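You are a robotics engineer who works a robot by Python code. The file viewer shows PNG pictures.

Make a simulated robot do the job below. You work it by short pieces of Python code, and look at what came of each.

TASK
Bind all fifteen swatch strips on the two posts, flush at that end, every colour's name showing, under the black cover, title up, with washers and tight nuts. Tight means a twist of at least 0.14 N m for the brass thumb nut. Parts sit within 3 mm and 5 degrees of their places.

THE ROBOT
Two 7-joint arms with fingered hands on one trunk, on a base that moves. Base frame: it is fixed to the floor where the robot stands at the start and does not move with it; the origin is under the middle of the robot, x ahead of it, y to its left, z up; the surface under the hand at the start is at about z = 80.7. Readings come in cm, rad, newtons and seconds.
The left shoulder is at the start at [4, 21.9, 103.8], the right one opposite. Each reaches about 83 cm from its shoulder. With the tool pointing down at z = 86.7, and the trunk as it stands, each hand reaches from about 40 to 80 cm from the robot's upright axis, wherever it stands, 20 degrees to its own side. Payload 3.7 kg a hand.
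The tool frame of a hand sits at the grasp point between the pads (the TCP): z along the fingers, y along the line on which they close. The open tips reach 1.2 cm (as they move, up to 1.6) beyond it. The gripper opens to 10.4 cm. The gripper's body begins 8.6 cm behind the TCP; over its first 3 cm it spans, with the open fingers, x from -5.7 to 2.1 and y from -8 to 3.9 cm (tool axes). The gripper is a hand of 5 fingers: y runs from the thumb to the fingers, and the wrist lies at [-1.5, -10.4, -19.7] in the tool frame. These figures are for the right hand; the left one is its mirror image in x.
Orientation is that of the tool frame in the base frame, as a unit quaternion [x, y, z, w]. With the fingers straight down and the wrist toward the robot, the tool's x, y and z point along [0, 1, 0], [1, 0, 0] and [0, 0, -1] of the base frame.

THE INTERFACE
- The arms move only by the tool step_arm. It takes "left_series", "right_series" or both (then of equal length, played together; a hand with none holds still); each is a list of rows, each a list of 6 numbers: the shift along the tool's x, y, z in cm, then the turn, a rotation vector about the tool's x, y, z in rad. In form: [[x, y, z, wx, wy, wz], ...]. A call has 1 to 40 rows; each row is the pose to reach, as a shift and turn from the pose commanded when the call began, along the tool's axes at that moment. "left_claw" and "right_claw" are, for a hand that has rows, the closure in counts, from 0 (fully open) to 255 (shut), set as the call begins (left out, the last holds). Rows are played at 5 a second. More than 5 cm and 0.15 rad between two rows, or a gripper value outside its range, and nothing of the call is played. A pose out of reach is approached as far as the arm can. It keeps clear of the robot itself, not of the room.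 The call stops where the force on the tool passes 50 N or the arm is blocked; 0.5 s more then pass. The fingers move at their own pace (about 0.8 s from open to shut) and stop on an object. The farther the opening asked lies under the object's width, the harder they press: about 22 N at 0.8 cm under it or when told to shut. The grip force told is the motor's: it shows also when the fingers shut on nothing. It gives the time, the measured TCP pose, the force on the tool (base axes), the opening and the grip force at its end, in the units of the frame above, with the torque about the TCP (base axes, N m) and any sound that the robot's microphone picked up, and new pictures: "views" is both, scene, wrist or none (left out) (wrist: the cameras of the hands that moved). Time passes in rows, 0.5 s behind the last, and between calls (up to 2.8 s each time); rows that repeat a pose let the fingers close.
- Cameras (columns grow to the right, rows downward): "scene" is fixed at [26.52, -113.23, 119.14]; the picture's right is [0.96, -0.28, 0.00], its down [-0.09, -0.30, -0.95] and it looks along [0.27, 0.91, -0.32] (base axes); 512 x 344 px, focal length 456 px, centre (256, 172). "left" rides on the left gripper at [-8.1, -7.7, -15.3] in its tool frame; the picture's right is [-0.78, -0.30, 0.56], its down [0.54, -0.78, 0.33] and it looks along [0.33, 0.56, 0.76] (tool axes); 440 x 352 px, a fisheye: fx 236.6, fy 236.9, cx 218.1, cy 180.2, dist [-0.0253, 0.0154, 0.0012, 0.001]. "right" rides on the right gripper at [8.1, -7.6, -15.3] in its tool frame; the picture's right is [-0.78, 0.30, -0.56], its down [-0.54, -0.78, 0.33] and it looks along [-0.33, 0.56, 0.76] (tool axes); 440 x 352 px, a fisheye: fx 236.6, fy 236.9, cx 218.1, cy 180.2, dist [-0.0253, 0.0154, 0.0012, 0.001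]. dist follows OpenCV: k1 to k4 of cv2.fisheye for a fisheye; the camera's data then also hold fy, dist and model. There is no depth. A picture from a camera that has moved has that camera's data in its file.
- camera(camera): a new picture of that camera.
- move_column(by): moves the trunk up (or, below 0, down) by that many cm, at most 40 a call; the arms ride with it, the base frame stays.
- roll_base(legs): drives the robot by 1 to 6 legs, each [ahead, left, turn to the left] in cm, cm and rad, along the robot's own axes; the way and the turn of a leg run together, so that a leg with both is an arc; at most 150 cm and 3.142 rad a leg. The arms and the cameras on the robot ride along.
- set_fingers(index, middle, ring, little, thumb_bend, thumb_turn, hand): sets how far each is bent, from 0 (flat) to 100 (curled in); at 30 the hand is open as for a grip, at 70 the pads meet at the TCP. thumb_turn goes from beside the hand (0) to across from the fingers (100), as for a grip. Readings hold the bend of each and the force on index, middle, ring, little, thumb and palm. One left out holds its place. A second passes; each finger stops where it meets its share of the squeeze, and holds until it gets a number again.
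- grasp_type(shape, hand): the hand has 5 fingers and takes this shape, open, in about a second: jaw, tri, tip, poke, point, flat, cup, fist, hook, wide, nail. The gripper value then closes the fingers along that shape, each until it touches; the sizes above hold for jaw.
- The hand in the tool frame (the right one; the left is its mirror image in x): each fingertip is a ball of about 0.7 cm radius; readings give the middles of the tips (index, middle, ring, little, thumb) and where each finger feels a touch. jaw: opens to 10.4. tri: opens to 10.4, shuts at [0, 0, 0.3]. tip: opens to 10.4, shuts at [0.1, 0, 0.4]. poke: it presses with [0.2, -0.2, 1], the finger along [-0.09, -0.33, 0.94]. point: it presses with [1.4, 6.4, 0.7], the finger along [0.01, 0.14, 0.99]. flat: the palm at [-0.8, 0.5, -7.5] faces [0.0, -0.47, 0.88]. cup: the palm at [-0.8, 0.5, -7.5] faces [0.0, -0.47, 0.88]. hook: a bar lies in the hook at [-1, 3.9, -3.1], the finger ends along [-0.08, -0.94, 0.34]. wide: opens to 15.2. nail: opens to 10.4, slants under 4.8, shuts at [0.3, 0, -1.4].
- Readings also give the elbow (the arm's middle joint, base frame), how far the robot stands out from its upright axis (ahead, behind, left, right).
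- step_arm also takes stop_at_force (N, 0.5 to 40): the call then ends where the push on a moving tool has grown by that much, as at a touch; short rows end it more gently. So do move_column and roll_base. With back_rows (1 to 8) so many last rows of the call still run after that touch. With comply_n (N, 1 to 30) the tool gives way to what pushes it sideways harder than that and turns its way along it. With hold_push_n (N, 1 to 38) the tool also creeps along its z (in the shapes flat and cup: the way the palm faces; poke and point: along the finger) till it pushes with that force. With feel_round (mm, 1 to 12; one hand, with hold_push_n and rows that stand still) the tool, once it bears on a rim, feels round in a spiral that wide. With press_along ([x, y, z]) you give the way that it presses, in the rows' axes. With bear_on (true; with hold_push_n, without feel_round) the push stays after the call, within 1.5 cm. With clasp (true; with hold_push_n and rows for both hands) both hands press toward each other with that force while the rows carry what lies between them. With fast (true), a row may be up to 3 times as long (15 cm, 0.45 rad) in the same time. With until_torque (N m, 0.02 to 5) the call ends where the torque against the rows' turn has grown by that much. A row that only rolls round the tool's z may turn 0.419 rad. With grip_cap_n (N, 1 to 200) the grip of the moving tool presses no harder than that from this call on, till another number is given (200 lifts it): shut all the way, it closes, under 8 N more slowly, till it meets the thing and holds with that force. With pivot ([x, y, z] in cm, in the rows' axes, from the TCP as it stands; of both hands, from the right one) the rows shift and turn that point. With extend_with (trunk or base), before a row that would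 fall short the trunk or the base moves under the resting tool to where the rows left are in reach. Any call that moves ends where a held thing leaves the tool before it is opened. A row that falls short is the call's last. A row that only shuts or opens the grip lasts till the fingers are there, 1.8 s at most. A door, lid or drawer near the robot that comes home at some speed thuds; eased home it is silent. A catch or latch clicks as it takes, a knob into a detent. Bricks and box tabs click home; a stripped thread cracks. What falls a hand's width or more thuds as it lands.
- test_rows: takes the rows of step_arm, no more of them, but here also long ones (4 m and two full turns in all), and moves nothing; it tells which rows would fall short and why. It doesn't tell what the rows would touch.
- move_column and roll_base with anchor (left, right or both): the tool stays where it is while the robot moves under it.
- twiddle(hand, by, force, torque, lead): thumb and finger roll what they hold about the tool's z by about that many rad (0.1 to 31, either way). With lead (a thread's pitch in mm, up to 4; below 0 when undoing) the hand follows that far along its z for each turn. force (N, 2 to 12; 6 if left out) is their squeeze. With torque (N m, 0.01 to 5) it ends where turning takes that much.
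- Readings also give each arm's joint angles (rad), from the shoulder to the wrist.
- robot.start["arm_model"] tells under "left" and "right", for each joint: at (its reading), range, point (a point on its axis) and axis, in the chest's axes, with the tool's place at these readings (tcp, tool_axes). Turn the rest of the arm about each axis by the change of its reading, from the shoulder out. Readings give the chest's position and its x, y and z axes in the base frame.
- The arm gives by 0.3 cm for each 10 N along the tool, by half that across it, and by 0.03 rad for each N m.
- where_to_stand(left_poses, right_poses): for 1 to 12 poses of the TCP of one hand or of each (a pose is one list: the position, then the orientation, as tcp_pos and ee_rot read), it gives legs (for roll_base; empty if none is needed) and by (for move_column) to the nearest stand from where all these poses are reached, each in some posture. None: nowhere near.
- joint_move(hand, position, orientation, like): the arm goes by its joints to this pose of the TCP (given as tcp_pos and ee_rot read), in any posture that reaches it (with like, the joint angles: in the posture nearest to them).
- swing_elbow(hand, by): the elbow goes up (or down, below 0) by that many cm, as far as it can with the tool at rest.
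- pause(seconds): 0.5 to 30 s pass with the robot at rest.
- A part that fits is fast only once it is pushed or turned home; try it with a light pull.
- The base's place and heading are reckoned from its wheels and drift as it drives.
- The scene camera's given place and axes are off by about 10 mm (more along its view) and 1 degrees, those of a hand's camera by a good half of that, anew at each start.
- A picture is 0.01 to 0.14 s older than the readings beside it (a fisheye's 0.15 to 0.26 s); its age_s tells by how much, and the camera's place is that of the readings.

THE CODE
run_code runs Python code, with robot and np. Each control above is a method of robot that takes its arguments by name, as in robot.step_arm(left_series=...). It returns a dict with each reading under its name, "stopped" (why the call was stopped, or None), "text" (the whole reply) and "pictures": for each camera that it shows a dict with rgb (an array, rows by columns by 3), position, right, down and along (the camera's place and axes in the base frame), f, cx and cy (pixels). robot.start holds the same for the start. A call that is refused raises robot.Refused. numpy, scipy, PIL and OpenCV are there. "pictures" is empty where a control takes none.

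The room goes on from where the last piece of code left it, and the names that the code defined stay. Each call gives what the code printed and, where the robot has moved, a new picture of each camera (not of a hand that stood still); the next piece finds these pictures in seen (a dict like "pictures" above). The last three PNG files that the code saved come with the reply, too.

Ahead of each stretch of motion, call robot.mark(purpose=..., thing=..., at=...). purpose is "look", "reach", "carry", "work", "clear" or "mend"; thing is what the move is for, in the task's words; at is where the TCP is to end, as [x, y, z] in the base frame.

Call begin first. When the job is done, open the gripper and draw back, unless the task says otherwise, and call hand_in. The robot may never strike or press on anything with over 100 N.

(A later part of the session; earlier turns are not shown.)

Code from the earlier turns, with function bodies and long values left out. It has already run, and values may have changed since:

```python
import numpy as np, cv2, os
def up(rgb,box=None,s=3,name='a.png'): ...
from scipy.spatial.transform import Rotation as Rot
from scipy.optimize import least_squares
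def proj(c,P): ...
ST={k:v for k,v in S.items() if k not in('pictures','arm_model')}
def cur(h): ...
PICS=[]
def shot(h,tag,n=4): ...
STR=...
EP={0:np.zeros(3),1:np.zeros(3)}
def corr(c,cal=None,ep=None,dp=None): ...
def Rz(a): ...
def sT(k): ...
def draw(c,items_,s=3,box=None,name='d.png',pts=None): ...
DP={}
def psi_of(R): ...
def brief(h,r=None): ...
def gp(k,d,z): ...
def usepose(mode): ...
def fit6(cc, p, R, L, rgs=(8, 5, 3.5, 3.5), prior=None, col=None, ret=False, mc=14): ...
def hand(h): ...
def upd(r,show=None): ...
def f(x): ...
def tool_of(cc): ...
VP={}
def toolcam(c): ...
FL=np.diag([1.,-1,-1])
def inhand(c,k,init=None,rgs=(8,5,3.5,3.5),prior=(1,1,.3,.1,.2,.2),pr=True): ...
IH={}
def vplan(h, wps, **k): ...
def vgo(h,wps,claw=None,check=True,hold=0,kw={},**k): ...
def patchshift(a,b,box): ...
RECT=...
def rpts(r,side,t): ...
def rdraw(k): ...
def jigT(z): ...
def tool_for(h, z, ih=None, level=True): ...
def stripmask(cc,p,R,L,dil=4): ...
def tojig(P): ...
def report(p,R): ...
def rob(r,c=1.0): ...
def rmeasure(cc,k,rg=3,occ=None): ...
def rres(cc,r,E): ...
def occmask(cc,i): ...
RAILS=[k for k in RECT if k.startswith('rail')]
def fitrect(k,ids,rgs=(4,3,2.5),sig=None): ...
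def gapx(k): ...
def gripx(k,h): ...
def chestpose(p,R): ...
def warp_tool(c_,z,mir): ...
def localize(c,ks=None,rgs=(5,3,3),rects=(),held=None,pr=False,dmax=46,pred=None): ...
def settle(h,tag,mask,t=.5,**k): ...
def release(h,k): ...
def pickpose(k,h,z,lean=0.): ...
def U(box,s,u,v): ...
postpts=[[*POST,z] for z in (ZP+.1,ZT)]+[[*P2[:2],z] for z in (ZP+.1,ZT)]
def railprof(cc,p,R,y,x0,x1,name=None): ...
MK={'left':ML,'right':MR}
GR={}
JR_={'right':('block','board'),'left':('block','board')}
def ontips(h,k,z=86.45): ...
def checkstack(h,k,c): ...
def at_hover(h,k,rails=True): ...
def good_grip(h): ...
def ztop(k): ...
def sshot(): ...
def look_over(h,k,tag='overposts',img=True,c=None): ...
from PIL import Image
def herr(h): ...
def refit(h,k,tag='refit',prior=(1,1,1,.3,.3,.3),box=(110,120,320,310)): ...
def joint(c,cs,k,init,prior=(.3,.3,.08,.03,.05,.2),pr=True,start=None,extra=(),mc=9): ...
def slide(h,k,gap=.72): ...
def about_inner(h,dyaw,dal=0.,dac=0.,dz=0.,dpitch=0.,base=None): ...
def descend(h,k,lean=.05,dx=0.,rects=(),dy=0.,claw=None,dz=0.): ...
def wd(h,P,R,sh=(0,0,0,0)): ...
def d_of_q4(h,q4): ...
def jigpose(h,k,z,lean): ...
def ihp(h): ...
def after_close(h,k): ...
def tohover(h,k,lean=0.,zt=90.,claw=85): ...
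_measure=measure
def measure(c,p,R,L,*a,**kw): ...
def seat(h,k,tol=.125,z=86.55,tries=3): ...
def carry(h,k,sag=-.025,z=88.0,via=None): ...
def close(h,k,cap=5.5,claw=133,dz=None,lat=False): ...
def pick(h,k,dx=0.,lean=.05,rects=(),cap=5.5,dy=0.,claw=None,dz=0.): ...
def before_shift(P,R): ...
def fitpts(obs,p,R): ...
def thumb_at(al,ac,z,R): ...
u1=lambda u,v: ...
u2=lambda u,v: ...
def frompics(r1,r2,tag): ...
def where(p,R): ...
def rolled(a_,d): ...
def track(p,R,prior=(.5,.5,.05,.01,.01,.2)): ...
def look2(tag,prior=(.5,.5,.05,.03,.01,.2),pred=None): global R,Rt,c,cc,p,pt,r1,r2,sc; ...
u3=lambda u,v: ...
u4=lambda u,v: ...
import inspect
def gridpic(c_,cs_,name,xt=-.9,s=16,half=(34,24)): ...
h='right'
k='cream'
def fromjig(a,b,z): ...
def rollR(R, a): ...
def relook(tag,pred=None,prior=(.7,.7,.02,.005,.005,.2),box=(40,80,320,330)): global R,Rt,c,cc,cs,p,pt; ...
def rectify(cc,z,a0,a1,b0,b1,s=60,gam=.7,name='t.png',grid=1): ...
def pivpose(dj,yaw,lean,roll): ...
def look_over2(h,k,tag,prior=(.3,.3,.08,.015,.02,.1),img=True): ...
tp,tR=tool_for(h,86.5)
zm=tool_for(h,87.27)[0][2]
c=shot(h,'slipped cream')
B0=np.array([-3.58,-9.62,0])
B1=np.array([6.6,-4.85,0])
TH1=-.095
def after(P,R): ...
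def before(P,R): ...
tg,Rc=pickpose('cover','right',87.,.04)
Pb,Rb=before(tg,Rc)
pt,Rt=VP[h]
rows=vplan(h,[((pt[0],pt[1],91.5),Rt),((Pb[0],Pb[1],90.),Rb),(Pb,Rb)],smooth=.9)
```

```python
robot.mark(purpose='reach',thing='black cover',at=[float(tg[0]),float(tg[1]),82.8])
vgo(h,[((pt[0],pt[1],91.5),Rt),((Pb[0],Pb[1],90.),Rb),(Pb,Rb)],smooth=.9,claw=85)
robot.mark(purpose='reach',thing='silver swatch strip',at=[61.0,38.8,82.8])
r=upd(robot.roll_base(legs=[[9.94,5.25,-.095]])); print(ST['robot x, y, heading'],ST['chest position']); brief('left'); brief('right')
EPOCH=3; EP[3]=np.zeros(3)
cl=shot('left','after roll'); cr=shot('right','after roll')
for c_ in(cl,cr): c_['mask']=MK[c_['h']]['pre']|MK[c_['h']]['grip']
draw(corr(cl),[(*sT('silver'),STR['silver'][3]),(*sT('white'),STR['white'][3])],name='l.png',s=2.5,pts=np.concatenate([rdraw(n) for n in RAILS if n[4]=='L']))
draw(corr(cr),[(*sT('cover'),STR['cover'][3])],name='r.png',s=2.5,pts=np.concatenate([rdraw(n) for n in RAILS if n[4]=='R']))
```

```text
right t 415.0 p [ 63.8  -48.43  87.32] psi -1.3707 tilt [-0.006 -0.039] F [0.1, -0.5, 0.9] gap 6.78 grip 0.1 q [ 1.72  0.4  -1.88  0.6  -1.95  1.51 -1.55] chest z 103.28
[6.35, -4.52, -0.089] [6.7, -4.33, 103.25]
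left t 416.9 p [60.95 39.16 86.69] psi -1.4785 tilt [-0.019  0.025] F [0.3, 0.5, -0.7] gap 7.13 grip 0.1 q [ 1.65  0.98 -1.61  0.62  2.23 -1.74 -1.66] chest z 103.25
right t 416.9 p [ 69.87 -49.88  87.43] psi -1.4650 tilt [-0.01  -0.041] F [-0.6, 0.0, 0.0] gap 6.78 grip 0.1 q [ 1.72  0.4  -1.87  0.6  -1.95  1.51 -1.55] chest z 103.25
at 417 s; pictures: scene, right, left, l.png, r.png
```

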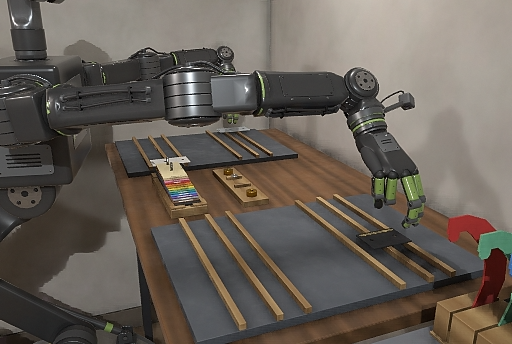

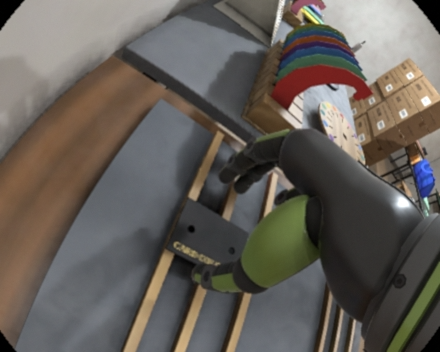

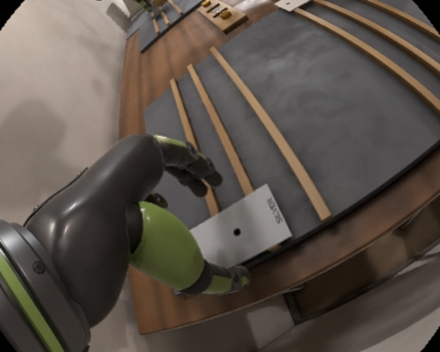

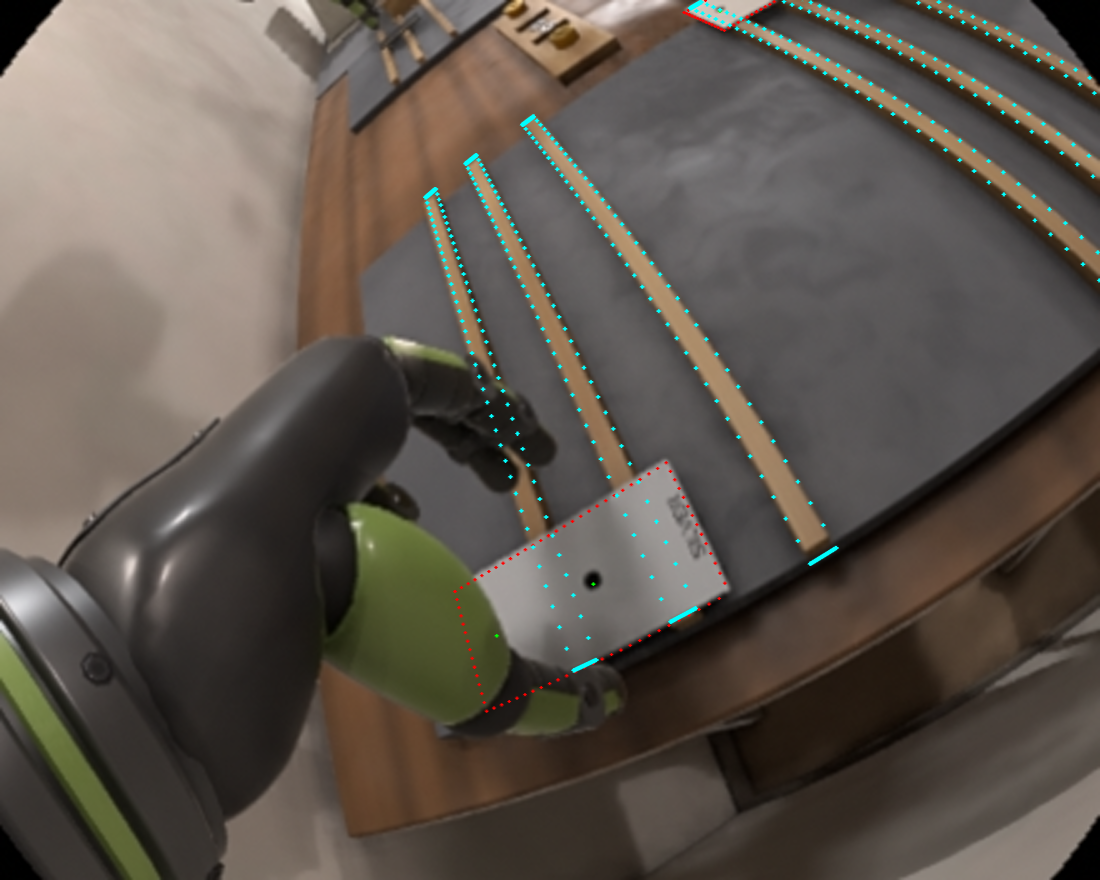

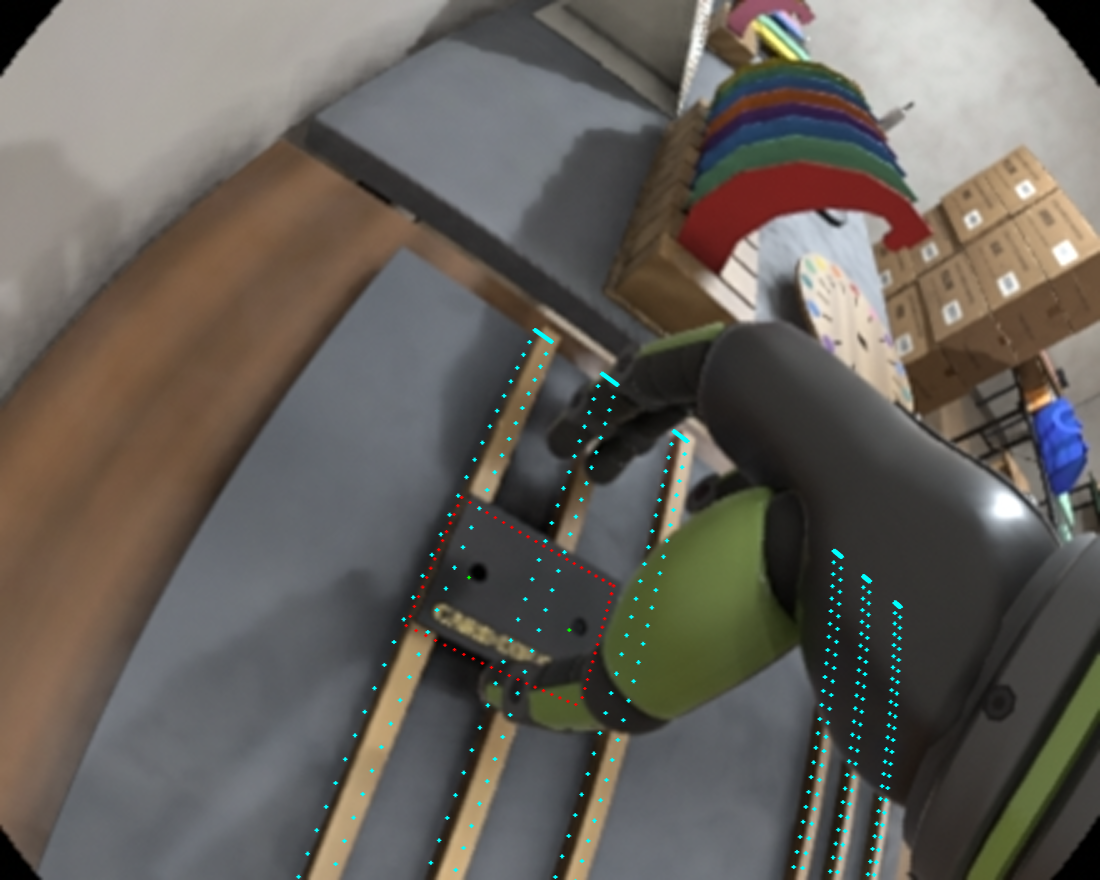

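```python
for it in range(3):
    ccl,_=localize(cl,rects=['railLf1','railLf2','railLf3','railLn3','railLn2','board'],rgs=(8,5,3,3),pr=True)
    ccr,_=localize(cr,rects=['railRf1','railRf2','railRf3'],rgs=(8,5,3,3),pr=True)
    p1,R1,info=fit6(ccr,*sT('cover'),STR['cover'][3],rgs=(6,4,3.5),prior=[1,1,.005,.001,.001,.2],mc=8); print('cover seen at',np.round(p1-sT('cover')[0],3),info)
    vl=tool_of(ccl)[0]; vr=tool_of(ccr)[0]; rl=tool_of(corr(cl,ep=np.zeros(3)))[0]; rr=tool_of(corr(cr,ep=np.zeros(3)))[0]
    print(np.round(vl-rl,3),np.round(vr-rr,3))
    def f(e): Q=Rz(e[2]); return np.r_[(Q@rl+[e[0],e[1],0]-vl)[:2],((Q@rr+[e[0],e[1],0]-vr)[:2])*[1,.5]]
    EP[3]=least_squares(f,np.zeros(3)).x; print(EP[3])
print([ (PICS[i]['tag'],np.round(DP[i],2).tolist()) for i in (102,103,104,111,112,113,118,119) if i in DP])
```

```text
loc [ 0.039  0.078 -0.105  0.001  0.003 -0.   ] {'silver': (35, 0.37)} {'railLf1': [(0, 86, 0.9), (1, 86, 0.8)], 'railLf2': [(0, 73, 0.2)], 'railLf3': [(0, 43, -1.1)], 'railLn3': [(1, 61, 0.5)], 'railLn2': [(1, 43, -0.3)], 'board': [(1, 3, -0.8), (2, 16, 0.1)]} [0.011 0.014 0.025 0.001 0.001 0.   ]
loc [ 0.199  0.108 -0.31   0.    -0.001  0.001] {} {'railRf1': [(1, 14, -0.1)], 'railRf2': [(1, 18, -0.1)], 'railRf3': [(1, 47, 0.1)]} [0.018 0.09  0.043 0.002 0.002 0.001]
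cover seen at [ 0.02  -0.134  0.   ] {'n': [5, 18, 7, 0], 'holes': 1, 'med': 0.34, 'sd': array([0.03 , 0.019, 0.005, 0.001, 0.001, 0.007])}
[ 0.039  0.079 -0.106] [ 0.199  0.109 -0.31 ]
[ 0.10907567 -0.02866559  0.00180409]
loc [-0.001 -0.001 -0.104  0.001  0.003 -0.002] {'silver': (35, 0.37)} {'railLf1': [(0, 86, 0.9), (1, 86, 0.8)], 'railLf2': [(0, 73, 0.2)], 'railLf3': [(0, 43, -1.2)], 'railLn3': [(1, 61, 0.4)], 'railLn2': [(1, 43, -0.3)], 'board': [(1, 3, -0.8), (2, 16, 0.1)]} [0.011 0.014 0.025 0.001 0.001 0.   ]
loc [-0.002  0.111 -0.3    0.    -0.001 -0.001] {} {'railRf1': [(1, 14, -0.1)], 'railRf2': [(1, 19, -0.2)], 'railRf3': [(1, 49, 0.1)]} [0.016 0.079 0.041 0.002 0.002 0.001]
cover seen at [ 0.014 -0.04   0.   ] {'n': [5, 17, 7, 0], 'holes': 1, 'med': 0.4, 'sd': array([0.03 , 0.02 , 0.005, 0.001, 0.001, 0.007])}
[ 0.037  0.08  -0.104] [ 0.197  0.209 -0.3  ]
[ 0.1068781  -0.01007294  0.00184716]
loc [ 0.002 -0.022 -0.103  0.001  0.003 -0.002] {'silver': (35, 0.36)} {'railLf1': [(0, 86, 0.9), (1, 86, 0.8)], 'railLf2': [(0, 73, 0.2)], 'railLf3': [(0, 43, -1.2)], 'railLn3': [(1, 61, 0.4)], 'railLn2': [(1, 43, -0.3)], 'board': [(1, 3, -0.8), (2, 16, 0.1)]} [0.011 0.014 0.025 0.001 0.001 0.   ]
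loc [-0.003  0.11  -0.298  0.    -0.001 -0.001] {} {'railRf1': [(1, 15, -0.0)], 'railRf2': [(1, 19, -0.2)], 'railRf3': [(1, 49, 0.1)]} [0.016 0.076 0.041 0.002 0.002 0.001]
cover seen at [ 0.013 -0.02   0.   ] {'n': [5, 17, 7, 0], 'holes': 1, 'med': 0.41, 'sd': array([0.03 , 0.02 , 0.005, 0.001, 0.001, 0.007])}
[ 0.036  0.081 -0.103] [ 0.196  0.23  -0.298]
[ 0.1063532  -0.00577274  0.00185346]
[('hover pink', [0.06, -0.01, -0.23, -0.0, 0.0, 0.01]), ('hover red', [0.1, -0.01, 0.05, -0.0, 0.0, 0.0]), ('down red', [0.13, 0.04, 0.06, -0.0, 0.0, -0.0]), ('hover tan', [0.02, 0.23, 0.08, 0.0, -0.0, -0.0]), ('hover pink', [0.04, -0.28, -0.2, -0.0, 0.0, 0.0]), ('down pink', [-0.11, 0.07, -0.04, -0.0, -0.0, 0.0]), ('hover tan', [-0.11, -0.01, 0.04, 0.0, 0.0, -0.0]), ('down tan', [-0.07, -0.08, 0.05, 0.0, -0.0, -0.0])]
at 417 s; pictures: none, as the robot has not moved
```

```python
VP['left']=tool_of(ccl); VP['right']=tool_of(ccr)
h='left';k='silver';L=STR[k][3]
c,cc=at_hover(h,k); print(VP[h][0],pickpose(k,h,82.76,-.025)[0],gripx(k,h)); print(wd(h,*pickpose(k,h,82.76,-.025)),wd(h,*jigpose(h,k,87.5,-.025)))
```

```text
loc [ 0.06  -0.038 -0.147  0.001  0.002 -0.001] {'silver': (37, 0.2)} {} [0.022 0.025 0.054 0.002 0.002 0.002]
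silver moved [-0.001 -0.004  0.   ] -0.0008 {'n': [9, 20, 0, 6], 'holes': 1, 'med': 0.17, 'sd': array([0.016, 0.025, 0.005, 0.001, 0.001, 0.004])}
model rails [-12.62  -7.46  -3.32] gap edges -6.96 -3.82 com -3.9
seen (array([-7.84, -3.66]), array([-8.08, -6.9 , -4.06, -2.68]))
[61.12273818 39.17322372 86.39286258] [60.96822652 38.82574702 82.76      ] -5.311842110131402
60.451597770826886 29.75829389230729
at 417 s; pictures: h.png
```

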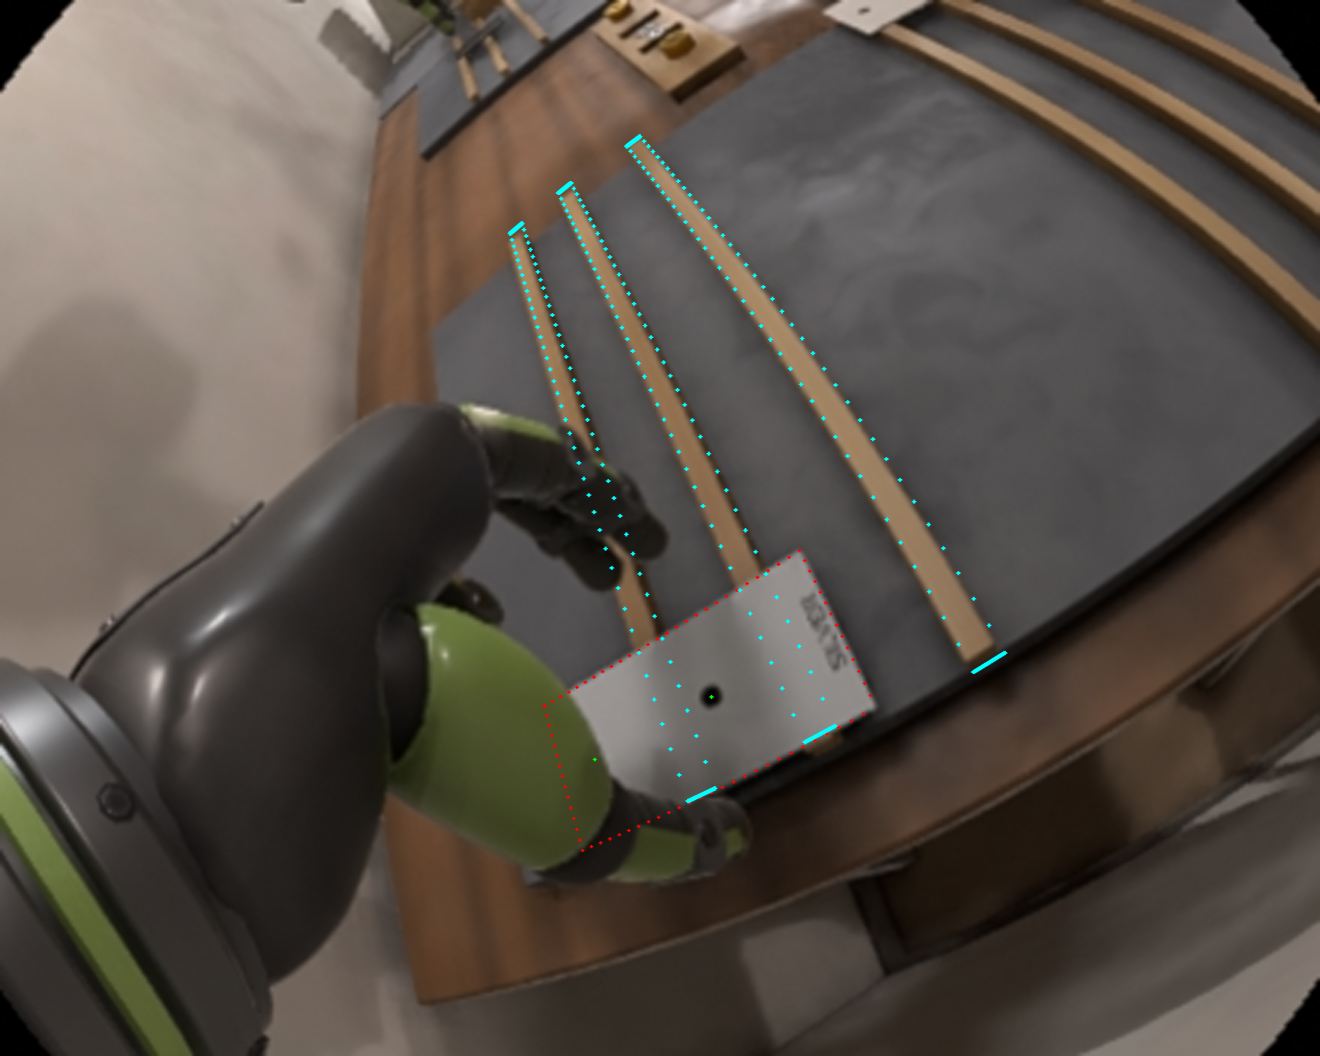

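```python
def rect_strip(cc,p,R,z,x0,x1,y0,y1,s=70,gam=.8,name='t.png'):
    Y,X=np.meshgrid(np.arange(y0,y1,1/s),np.arange(x0,x1,1/s),indexing='ij')
    P_=np.array([p[0],p[1],z])+np.stack([X,Y,0*X],-1)@R.T
    u=proj(cc,P_).astype(np.float32); im=cv2.remap(cc['rgb'],u[...,0],u[...,1],cv2.INTER_CUBIC); im=np.clip(255*(im/255.)**gam,0,255).astype(np.uint8)
    for x in np.arange(np.ceil(x0),x1):
        for y in np.arange(np.ceil(y0),y1): cv2.circle(im,(int((x-x0)*s),int((y-y0)*s)),2,(255,0,0),-1)
        cv2.putText(im,'%g'%x,(int((x-x0)*s)-8,14),0,.5,(255,255,0))
    for y in np.arange(np.ceil(y0),y1): cv2.putText(im,'%g'%y,(2,int((y-y0)*s)),0,.5,(255,255,0))
    Image.fromarray(im).save(name)
rect_strip(cc,*sT(k),82.42,-11,0,-8,5)
tg,Rk=pickpose(k,h,82.76,-.025); print(robot.test_rows(left_series=vplan(h,[((tg[0]+.15,tg[1],84.6),Rk),(tg+[.15,0,0],Rk)],v=1.2,w=.04,smooth=.25,acc=1.5))['text'])
```

```text
every row is in reach
left fingertips at the last pose, as now bent (base frame): [[60.4, 34.5, 82.7], [62.2, 34.7, 82.6], [63.5, 39.8, 88.4], [64.6, 40.0, 89.1], [60.5, 43.1, 82.6]]
at 417 s; pictures: scene, t.png
```

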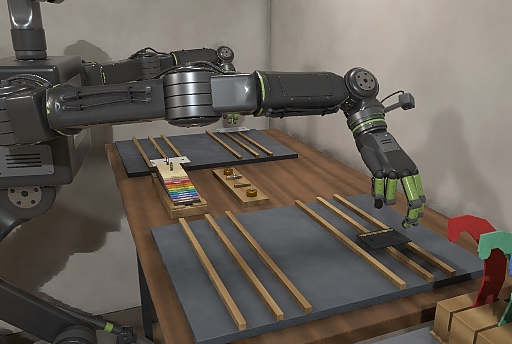

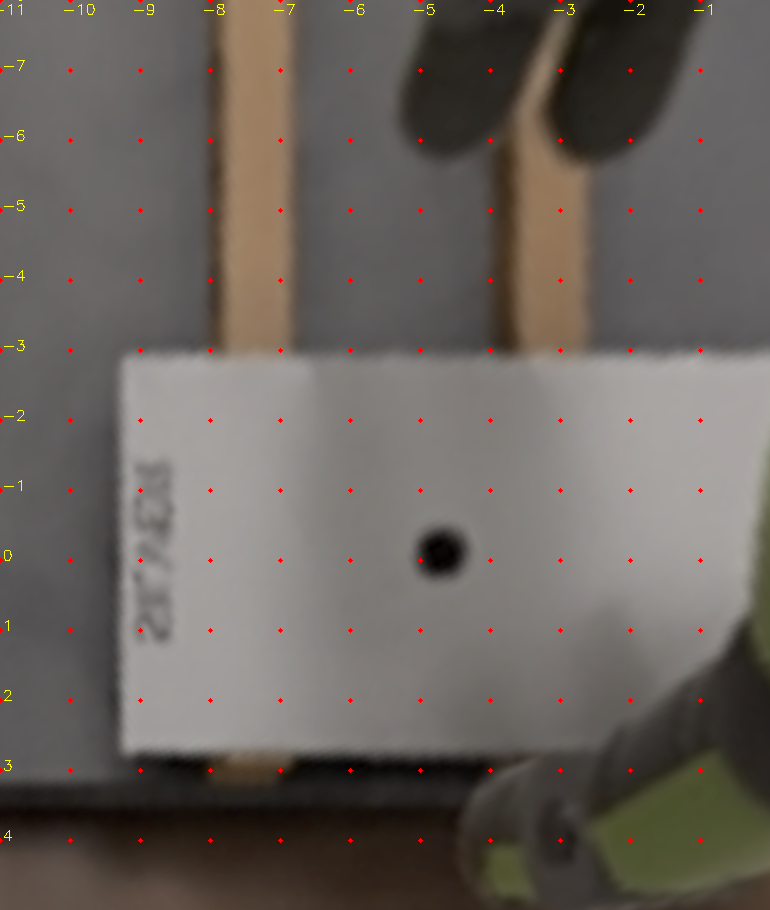

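```python
robot.mark(purpose='reach',thing='silver swatch strip',at=[61.1,38.8,82.8])
ok=pick(h,k,dx=.14,lean=-.025)
if not ok: up(PICS[-1]['rgb'],(120,100,400,320),4,'r.png')
else: draw(toolcam(PICS[-1]),[(*IH[h],L)],s=4,box=(120,100,400,320),name='g.png')
```

```text
left t 419.7 p [60.98 39.01 82.97] psi -1.4746 tilt [-0.019  0.021] F [1.1, -0.9, 0.1] gap 7.15 grip 0.1 q [ 1.56  1.   -1.58  0.66  2.24 -1.67 -1.69] chest z 103.25
loc [ 0.1   -0.142 -0.089  0.002  0.001 -0.003] {} {} [0.1   0.1   0.1   0.002 0.002 0.002]
at [61.041 38.933 82.819] err [-0.067  0.095  0.059] tilt err [-0.002  0.    -0.002] fingers [1.2, 0.0, 0.1, 0.1, 0.0, 0.0]
shift [ 0.1    0.009 -0.077]
{'tcp_pos': [60.97, 38.78, 83.01], 'force': [-0.1, 0.0, 0.6], 'finger_gap': 5.17, 'grasp_force': 5.2, 'bend': [51.0, 50.0, 100.0, 100.0, 51.0, 100.0], 'finger forces': [3.7, 1.9, 0.0, 0.0, 4.9, 0.1], 'fingertips': [[-0.87, 3.16, 0.41], [0.79, 3.36, 0.4], [2.59, -0.56, -6.27], [3.64, -0.59, -6.94], [0.07, -3.4, 0.29]], 'touch': [[-1.04, 2.79, 0.41], [0.92, 2.83, 0.4], None, None, [-0.02, -2.94, 0.31]]}
expected [ 5.131  0.108 -0.008] [ 0.0166 -0.0245 -0.0016]
in hand [ 5.311  0.039 -0.008] roll,pitch,yaw [ 0.018  -0.0232 -0.0321] {'n': [3, 2, 0, 0], 'holes': 1, 'med': 0.14, 'sd': array([0.052, 0.097, 0.05 , 0.015, 0.015, 0.015])}
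grip ok True
at 421 s; pictures: scene, left, g.png
```

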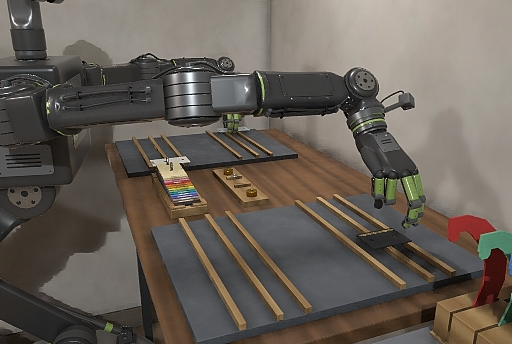

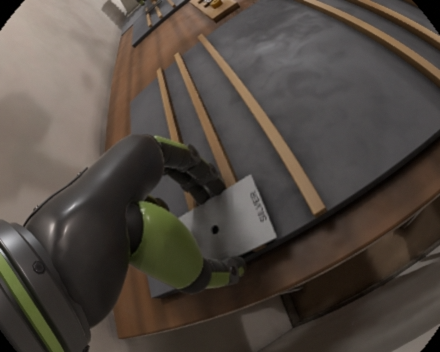

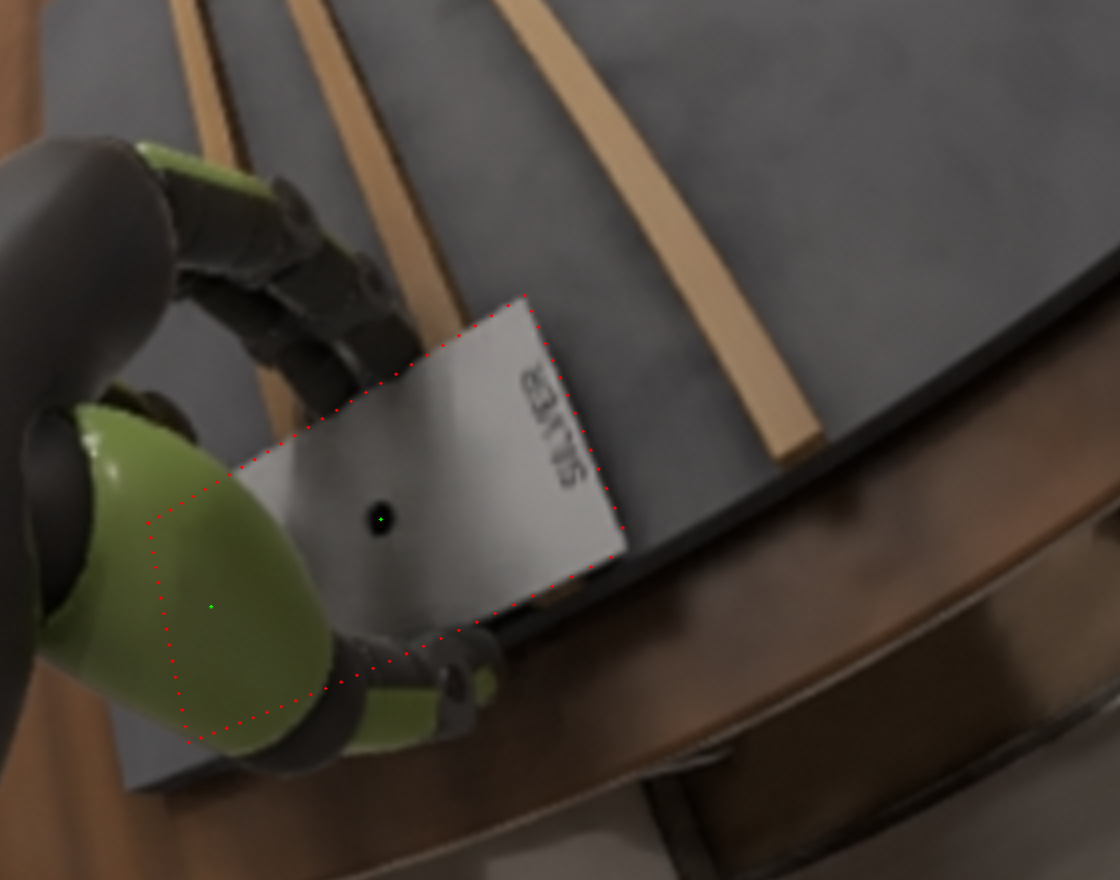

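```python
src=inspect.getsource(_measure).replace('def measure(','def _measure(').replace('rel<.45 or rel>1.6','rel<RELR[0] or rel>RELR[1]')
RELR=[.45,2.3]; exec(src)
c=PICS[-1]; pt,Rt=VP[h]; p,R=sT(k); ih=(Rt.T@(p-pt),Rt.T@R)
IH[h]=inhand(c,k,init=ih,prior=(1,1,.05,.015,.015,.2)); 
E,H=measure(toolcam(c),*IH[h],L); print(np.round(E[:,:3],1).tolist())
draw(toolcam(c),[(*IH[h],L)],s=4,box=(120,100,400,320),name='g.png')
cd=PICS[-2]; cd['i']=len(PICS)-2; ccd,M=localize(cd,pr=True); print(tool_of(ccd)[0],VP[h][0])
```

```text
in hand [5.372 0.075 0.023] roll,pitch,yaw [ 0.0192 -0.0229 -0.0354] {'n': [6, 8, 0, 5], 'holes': 1, 'med': 0.24, 'sd': array([0.031, 0.052, 0.067, 0.011, 0.01 , 0.007])}
[[1.0, -2.1, -2.8], [1.0, -2.5, -2.8], [1.0, -2.9, -2.8], [1.0, -3.3, -2.8], [0.0, -6.5, 2.8], [0.0, -6.9, 2.8], [0.0, -7.3, 2.8], [1.0, -7.3, -2.8], [0.0, -7.7, 2.8], [1.0, -7.7, -2.8], [0.0, -8.1, 2.8], [1.0, -8.1, -2.8], [0.0, -8.5, 2.8], [1.0, -8.5, -2.8], [3.0, -9.3, -2.3], [3.0, -9.3, -1.9], [3.0, -9.3, -1.5], [3.0, -9.3, 1.7], [3.0, -9.3, 2.1]]
loc [-0.021 -0.196  0.001  0.    -0.    -0.   ] {'silver': (16, 0.23)} {} [0.025 0.024 0.055 0.002 0.002 0.002]
[60.92026104 38.87791099 82.90857093] [61.14032338 38.94247181 82.74216692]
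at 421 s; pictures: g.png
```

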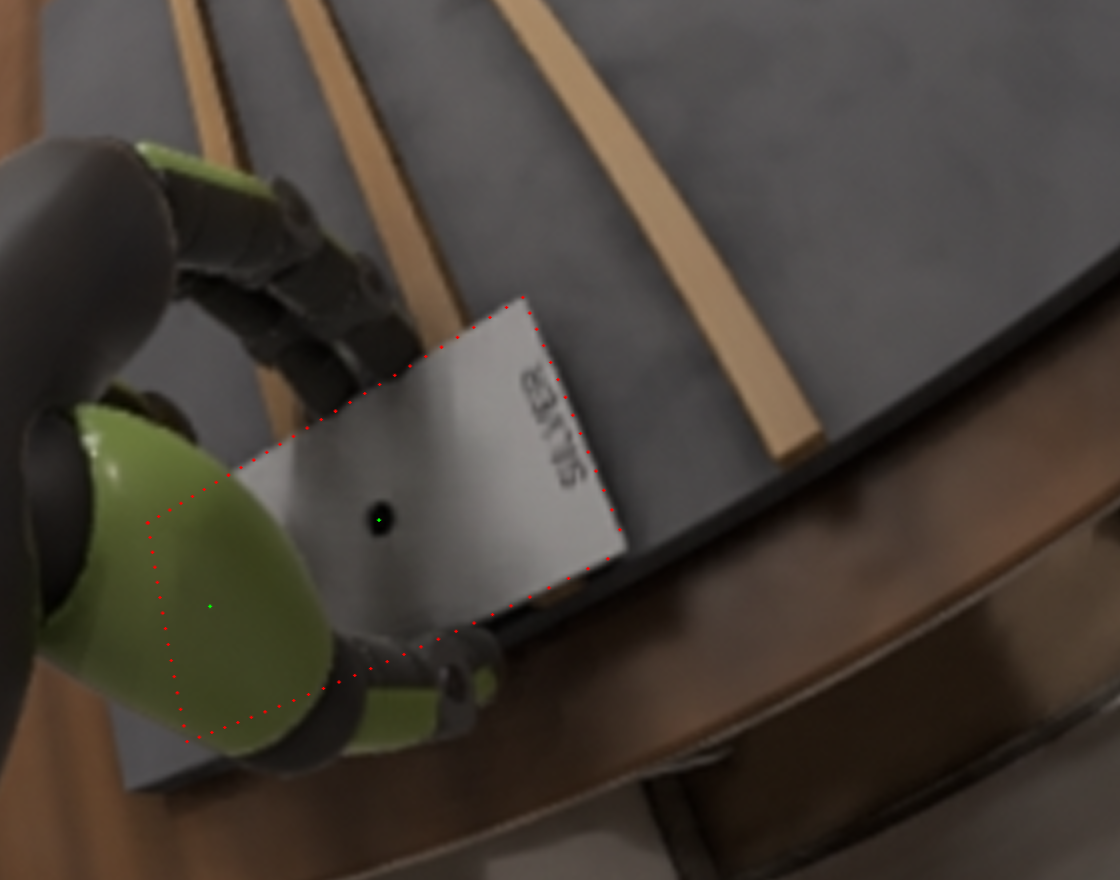

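```python
IH[h]=inhand(c,k,init=(np.array([5.3,.08,.07]),FL.T@Rot.from_rotvec([.017,-.024,-.03]).as_matrix()),prior=(1,1,.05,.012,.012,.2)); GR[h+'0']=IH[h]
VP[h]=(np.array([61.02,38.89,82.83]),VP[h][1])
c=carry(h,k,sag=.012,z=87.75); print(herr(h))
```

```text
in hand [5.384 0.106 0.088] roll,pitch,yaw [ 0.0151 -0.0204 -0.037 ] {'n': [6, 8, 0, 5], 'holes': 1, 'med': 0.24, 'sd': array([0.029, 0.046, 0.052, 0.009, 0.009, 0.006])}
left t 427.6 p [36.23 -8.94 88.01] psi 0.1289 tilt [-0.008 -0.015] F [-0.6, 1.1, -0.6] gap 5.17 grip 5.2 q [ 2.02  0.06 -1.67  2.3   1.43 -1.72  2.43] chest z 103.24
{'tcp_pos': [36.23, -8.94, 88.01], 'force': [-0.6, 1.1, -0.6], 'finger_gap': 5.17, 'grasp_force': 5.2, 'bend': [50.0, 50.0, 100.0, 100.0, 52.0, 100.0], 'finger forces': [2.7, 2.0, 0.0, 0.0, 4.7, 0.0], 'fingertips': [[-0.86, 3.3, 0.37], [0.79, 3.36, 0.4], [2.5, -0.4, -6.43], [3.67, -0.6, -7.0], [-0.12, -3.37, 0.5]], 'touch': [[-0.96, 2.84, 0.42], [0.86, 2.77, 0.39], None, None, [-0.13, -2.75, 0.46]]}
in hand [5.671 0.384 0.687] roll,pitch,yaw [-0.0268 -0.0156 -0.0396] {'n': [5, 4, 0, 2], 'holes': 1, 'med': 0.28, 'sd': array([0.168, 0.203, 0.201, 0.038, 0.067, 0.021])}
loc [-0.158 -0.106  0.142  0.001  0.002  0.001] {'white': (18, 0.24)} {'block': [(0, 22, 0.3), (3, 14, 0.0)], 'board': [(0, 51, 0.1), (1, 44, 0.2), (3, 16, 0.0)]} [0.02  0.026 0.024 0.001 0.001 0.001]
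outer hole (along,across,z) [ 0.355 -0.141 87.29 ] inner [ 0.356 -0.12  87.239] roll,pitch,yaw [-0.0406 -0.0106 -0.0046]
joint [5.368 0.063 0.078] [ 0.0266 -0.0281 -0.0254] [5, 5, 0, 2] 1 [3, 14, 5, 0] med 0.29 [0.039 0.064 0.075 0.016 0.014 0.011]
outer hole (along,across,z) [ 0.045  0.178 87.896] inner [ 0.046  0.133 87.789] roll,pitch,yaw [ 0.0131 -0.0222  0.0095]
(np.float64(0.18320222882303594), np.float64(87.7891077675258), np.float64(87.89556135421549))
at 428 s; pictures: scene, left, r.png, s.png
```

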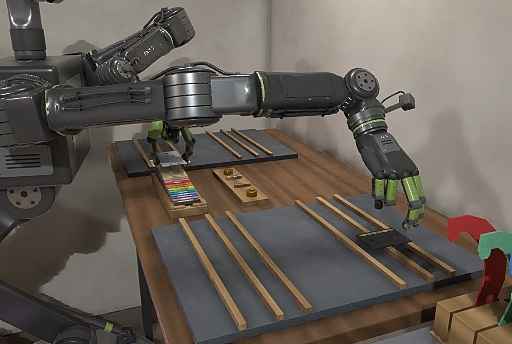

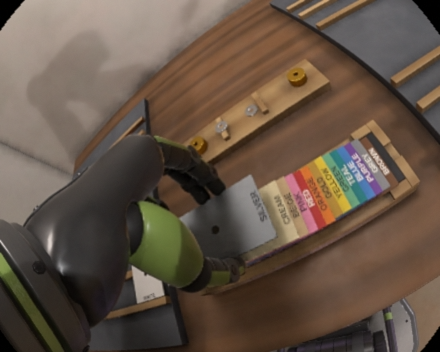

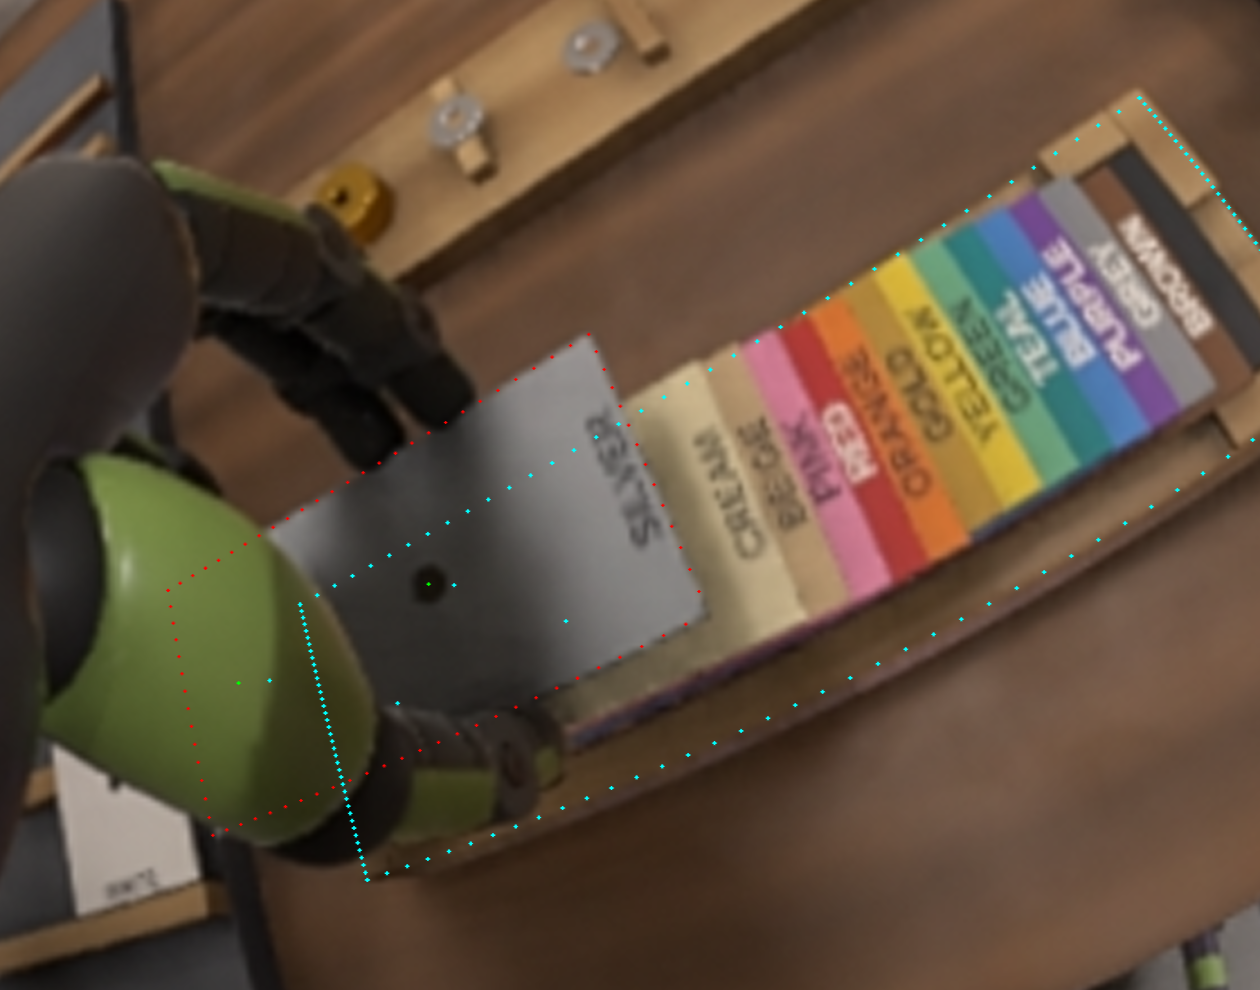

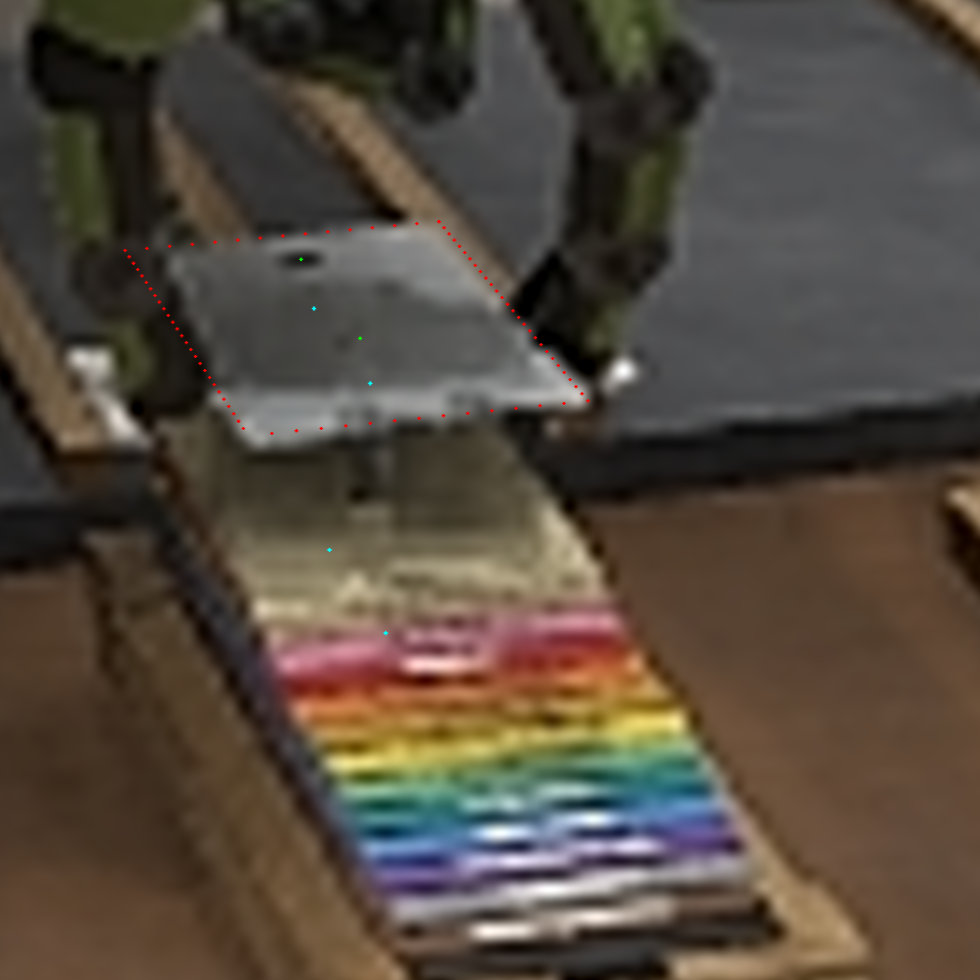

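```python
def look3(h,k,tag,c=None,prior=(.05,.05,.04,.012,.02,.008),img=True,rects=None):
    if c is None: c=shot(h,tag+' '+k); c['mask']=MK[h]['grip']; c['cs']=sshot()
    cc,_=localize(c,rects=rects or JR_[h],held=k,pr=True,pred=VP[h]); VP[h]=pt,Rt=tool_of(cc)
    IH[h]=joint(c,c['cs'],k,GR[h+'0'],prior=prior); report(pt+Rt@IH[h][0],Rt@IH[h][1])
    if img:
        draw(cc,[(pt+Rt@IH[h][0],Rt@IH[h][1],STR[k][3])],s=4.5,box=(60,100,330,320) if h=='right' else (120,100,400,320),name='r.png',pts=postpts+list(rdraw('block')))
        draw(corr(c['cs']),[(pt+Rt@IH[h][0],Rt@IH[h][1],STR[k][3])],s=14,box=(145,135,215,205),name='s.png',pts=postpts)
    return c
c=look3(h,k,'',c=c,img=False)
tp,tR=tool_for(h,87.4); pt,Rt=VP[h]; tp[:2]=pt[:2]+.8*(tp[:2]-pt[:2]); print(tp-pt)
vgo(h,[(tp,tR)],v=.4,w=.025,acc=1.5,hold=2,check=False); hand(h)
c=look3(h,k,'align'); print(herr(h))
```

```text
loc [-0.159 -0.106  0.149  0.001  0.002  0.001] {'white': (18, 0.14)} {'block': [(0, 22, 0.4), (3, 14, 0.0)], 'board': [(0, 51, 0.1), (1, 44, 0.2), (3, 16, 0.0)]} [0.02  0.026 0.024 0.001 0.001 0.001]
joint [5.369 0.089 0.108] [ 0.0267 -0.02   -0.0311] [5, 5, 0, 2] 1 [2, 14, 5, 0] med 0.27 [0.032 0.051 0.065 0.016 0.011 0.008]
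outer hole (along,across,z) [ 0.047  0.151 87.874] inner [ 0.048  0.135 87.806] roll,pitch,yaw [ 0.0131 -0.0143  0.0035]
[ 0.10691292 -0.02581215 -0.39637677]
left t 428.7 p [36.19 -8.9  87.48] psi 0.1291 tilt [-0.017 -0.028] F [0.3, -0.9, -0.1] gap 5.21 grip 5.5 q [ 2.02  0.06 -1.69  2.31  1.4  -1.72  2.45] chest z 103.24
{'tcp_pos': [36.19, -8.9, 87.48], 'force': [0.3, -0.9, -0.1], 'finger_gap': 5.21, 'grasp_force': 5.5, 'bend': [50.0, 50.0, 100.0, 100.0, 51.0, 100.0], 'finger forces': [3.0, 1.9, 0.0, 0.0, 4.8, 0.0], 'fingertips': [[-0.93, 3.17, 0.43], [0.79, 3.36, 0.4], [2.48, -0.4, -6.48], [3.59, -0.61, -7.06], [0.0, -3.39, 0.33]], 'touch': [[-0.91, 2.63, 0.42], [0.86, 2.75, 0.41], None, None, [0.02, -2.9, 0.31]]}
loc [-0.069  0.115  0.034  0.001  0.003  0.   ] {'white': (16, 0.18)} {'block': [(0, 20, 0.2), (3, 14, 0.1)], 'board': [(0, 51, 0.1), (1, 43, 0.1), (3, 16, -0.1)]} [0.02  0.026 0.025 0.001 0.001 0.001]
joint [5.363 0.084 0.103] [ 0.0222 -0.0209 -0.0331] [4, 5, 0, 3] 1 [2, 8, 2, 1] med 0.43 [0.032 0.047 0.074 0.012 0.012 0.007]
outer hole (along,across,z) [ 0.056  0.092 87.274] inner [ 0.056  0.089 87.268] roll,pitch,yaw [-0.0034 -0.0012  0.0005]
(np.float64(0.10745456710125653), np.float64(87.26819019575292), np.float64(87.27397833629044))
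at 429 s; pictures: scene, left, r.png, s.png
```

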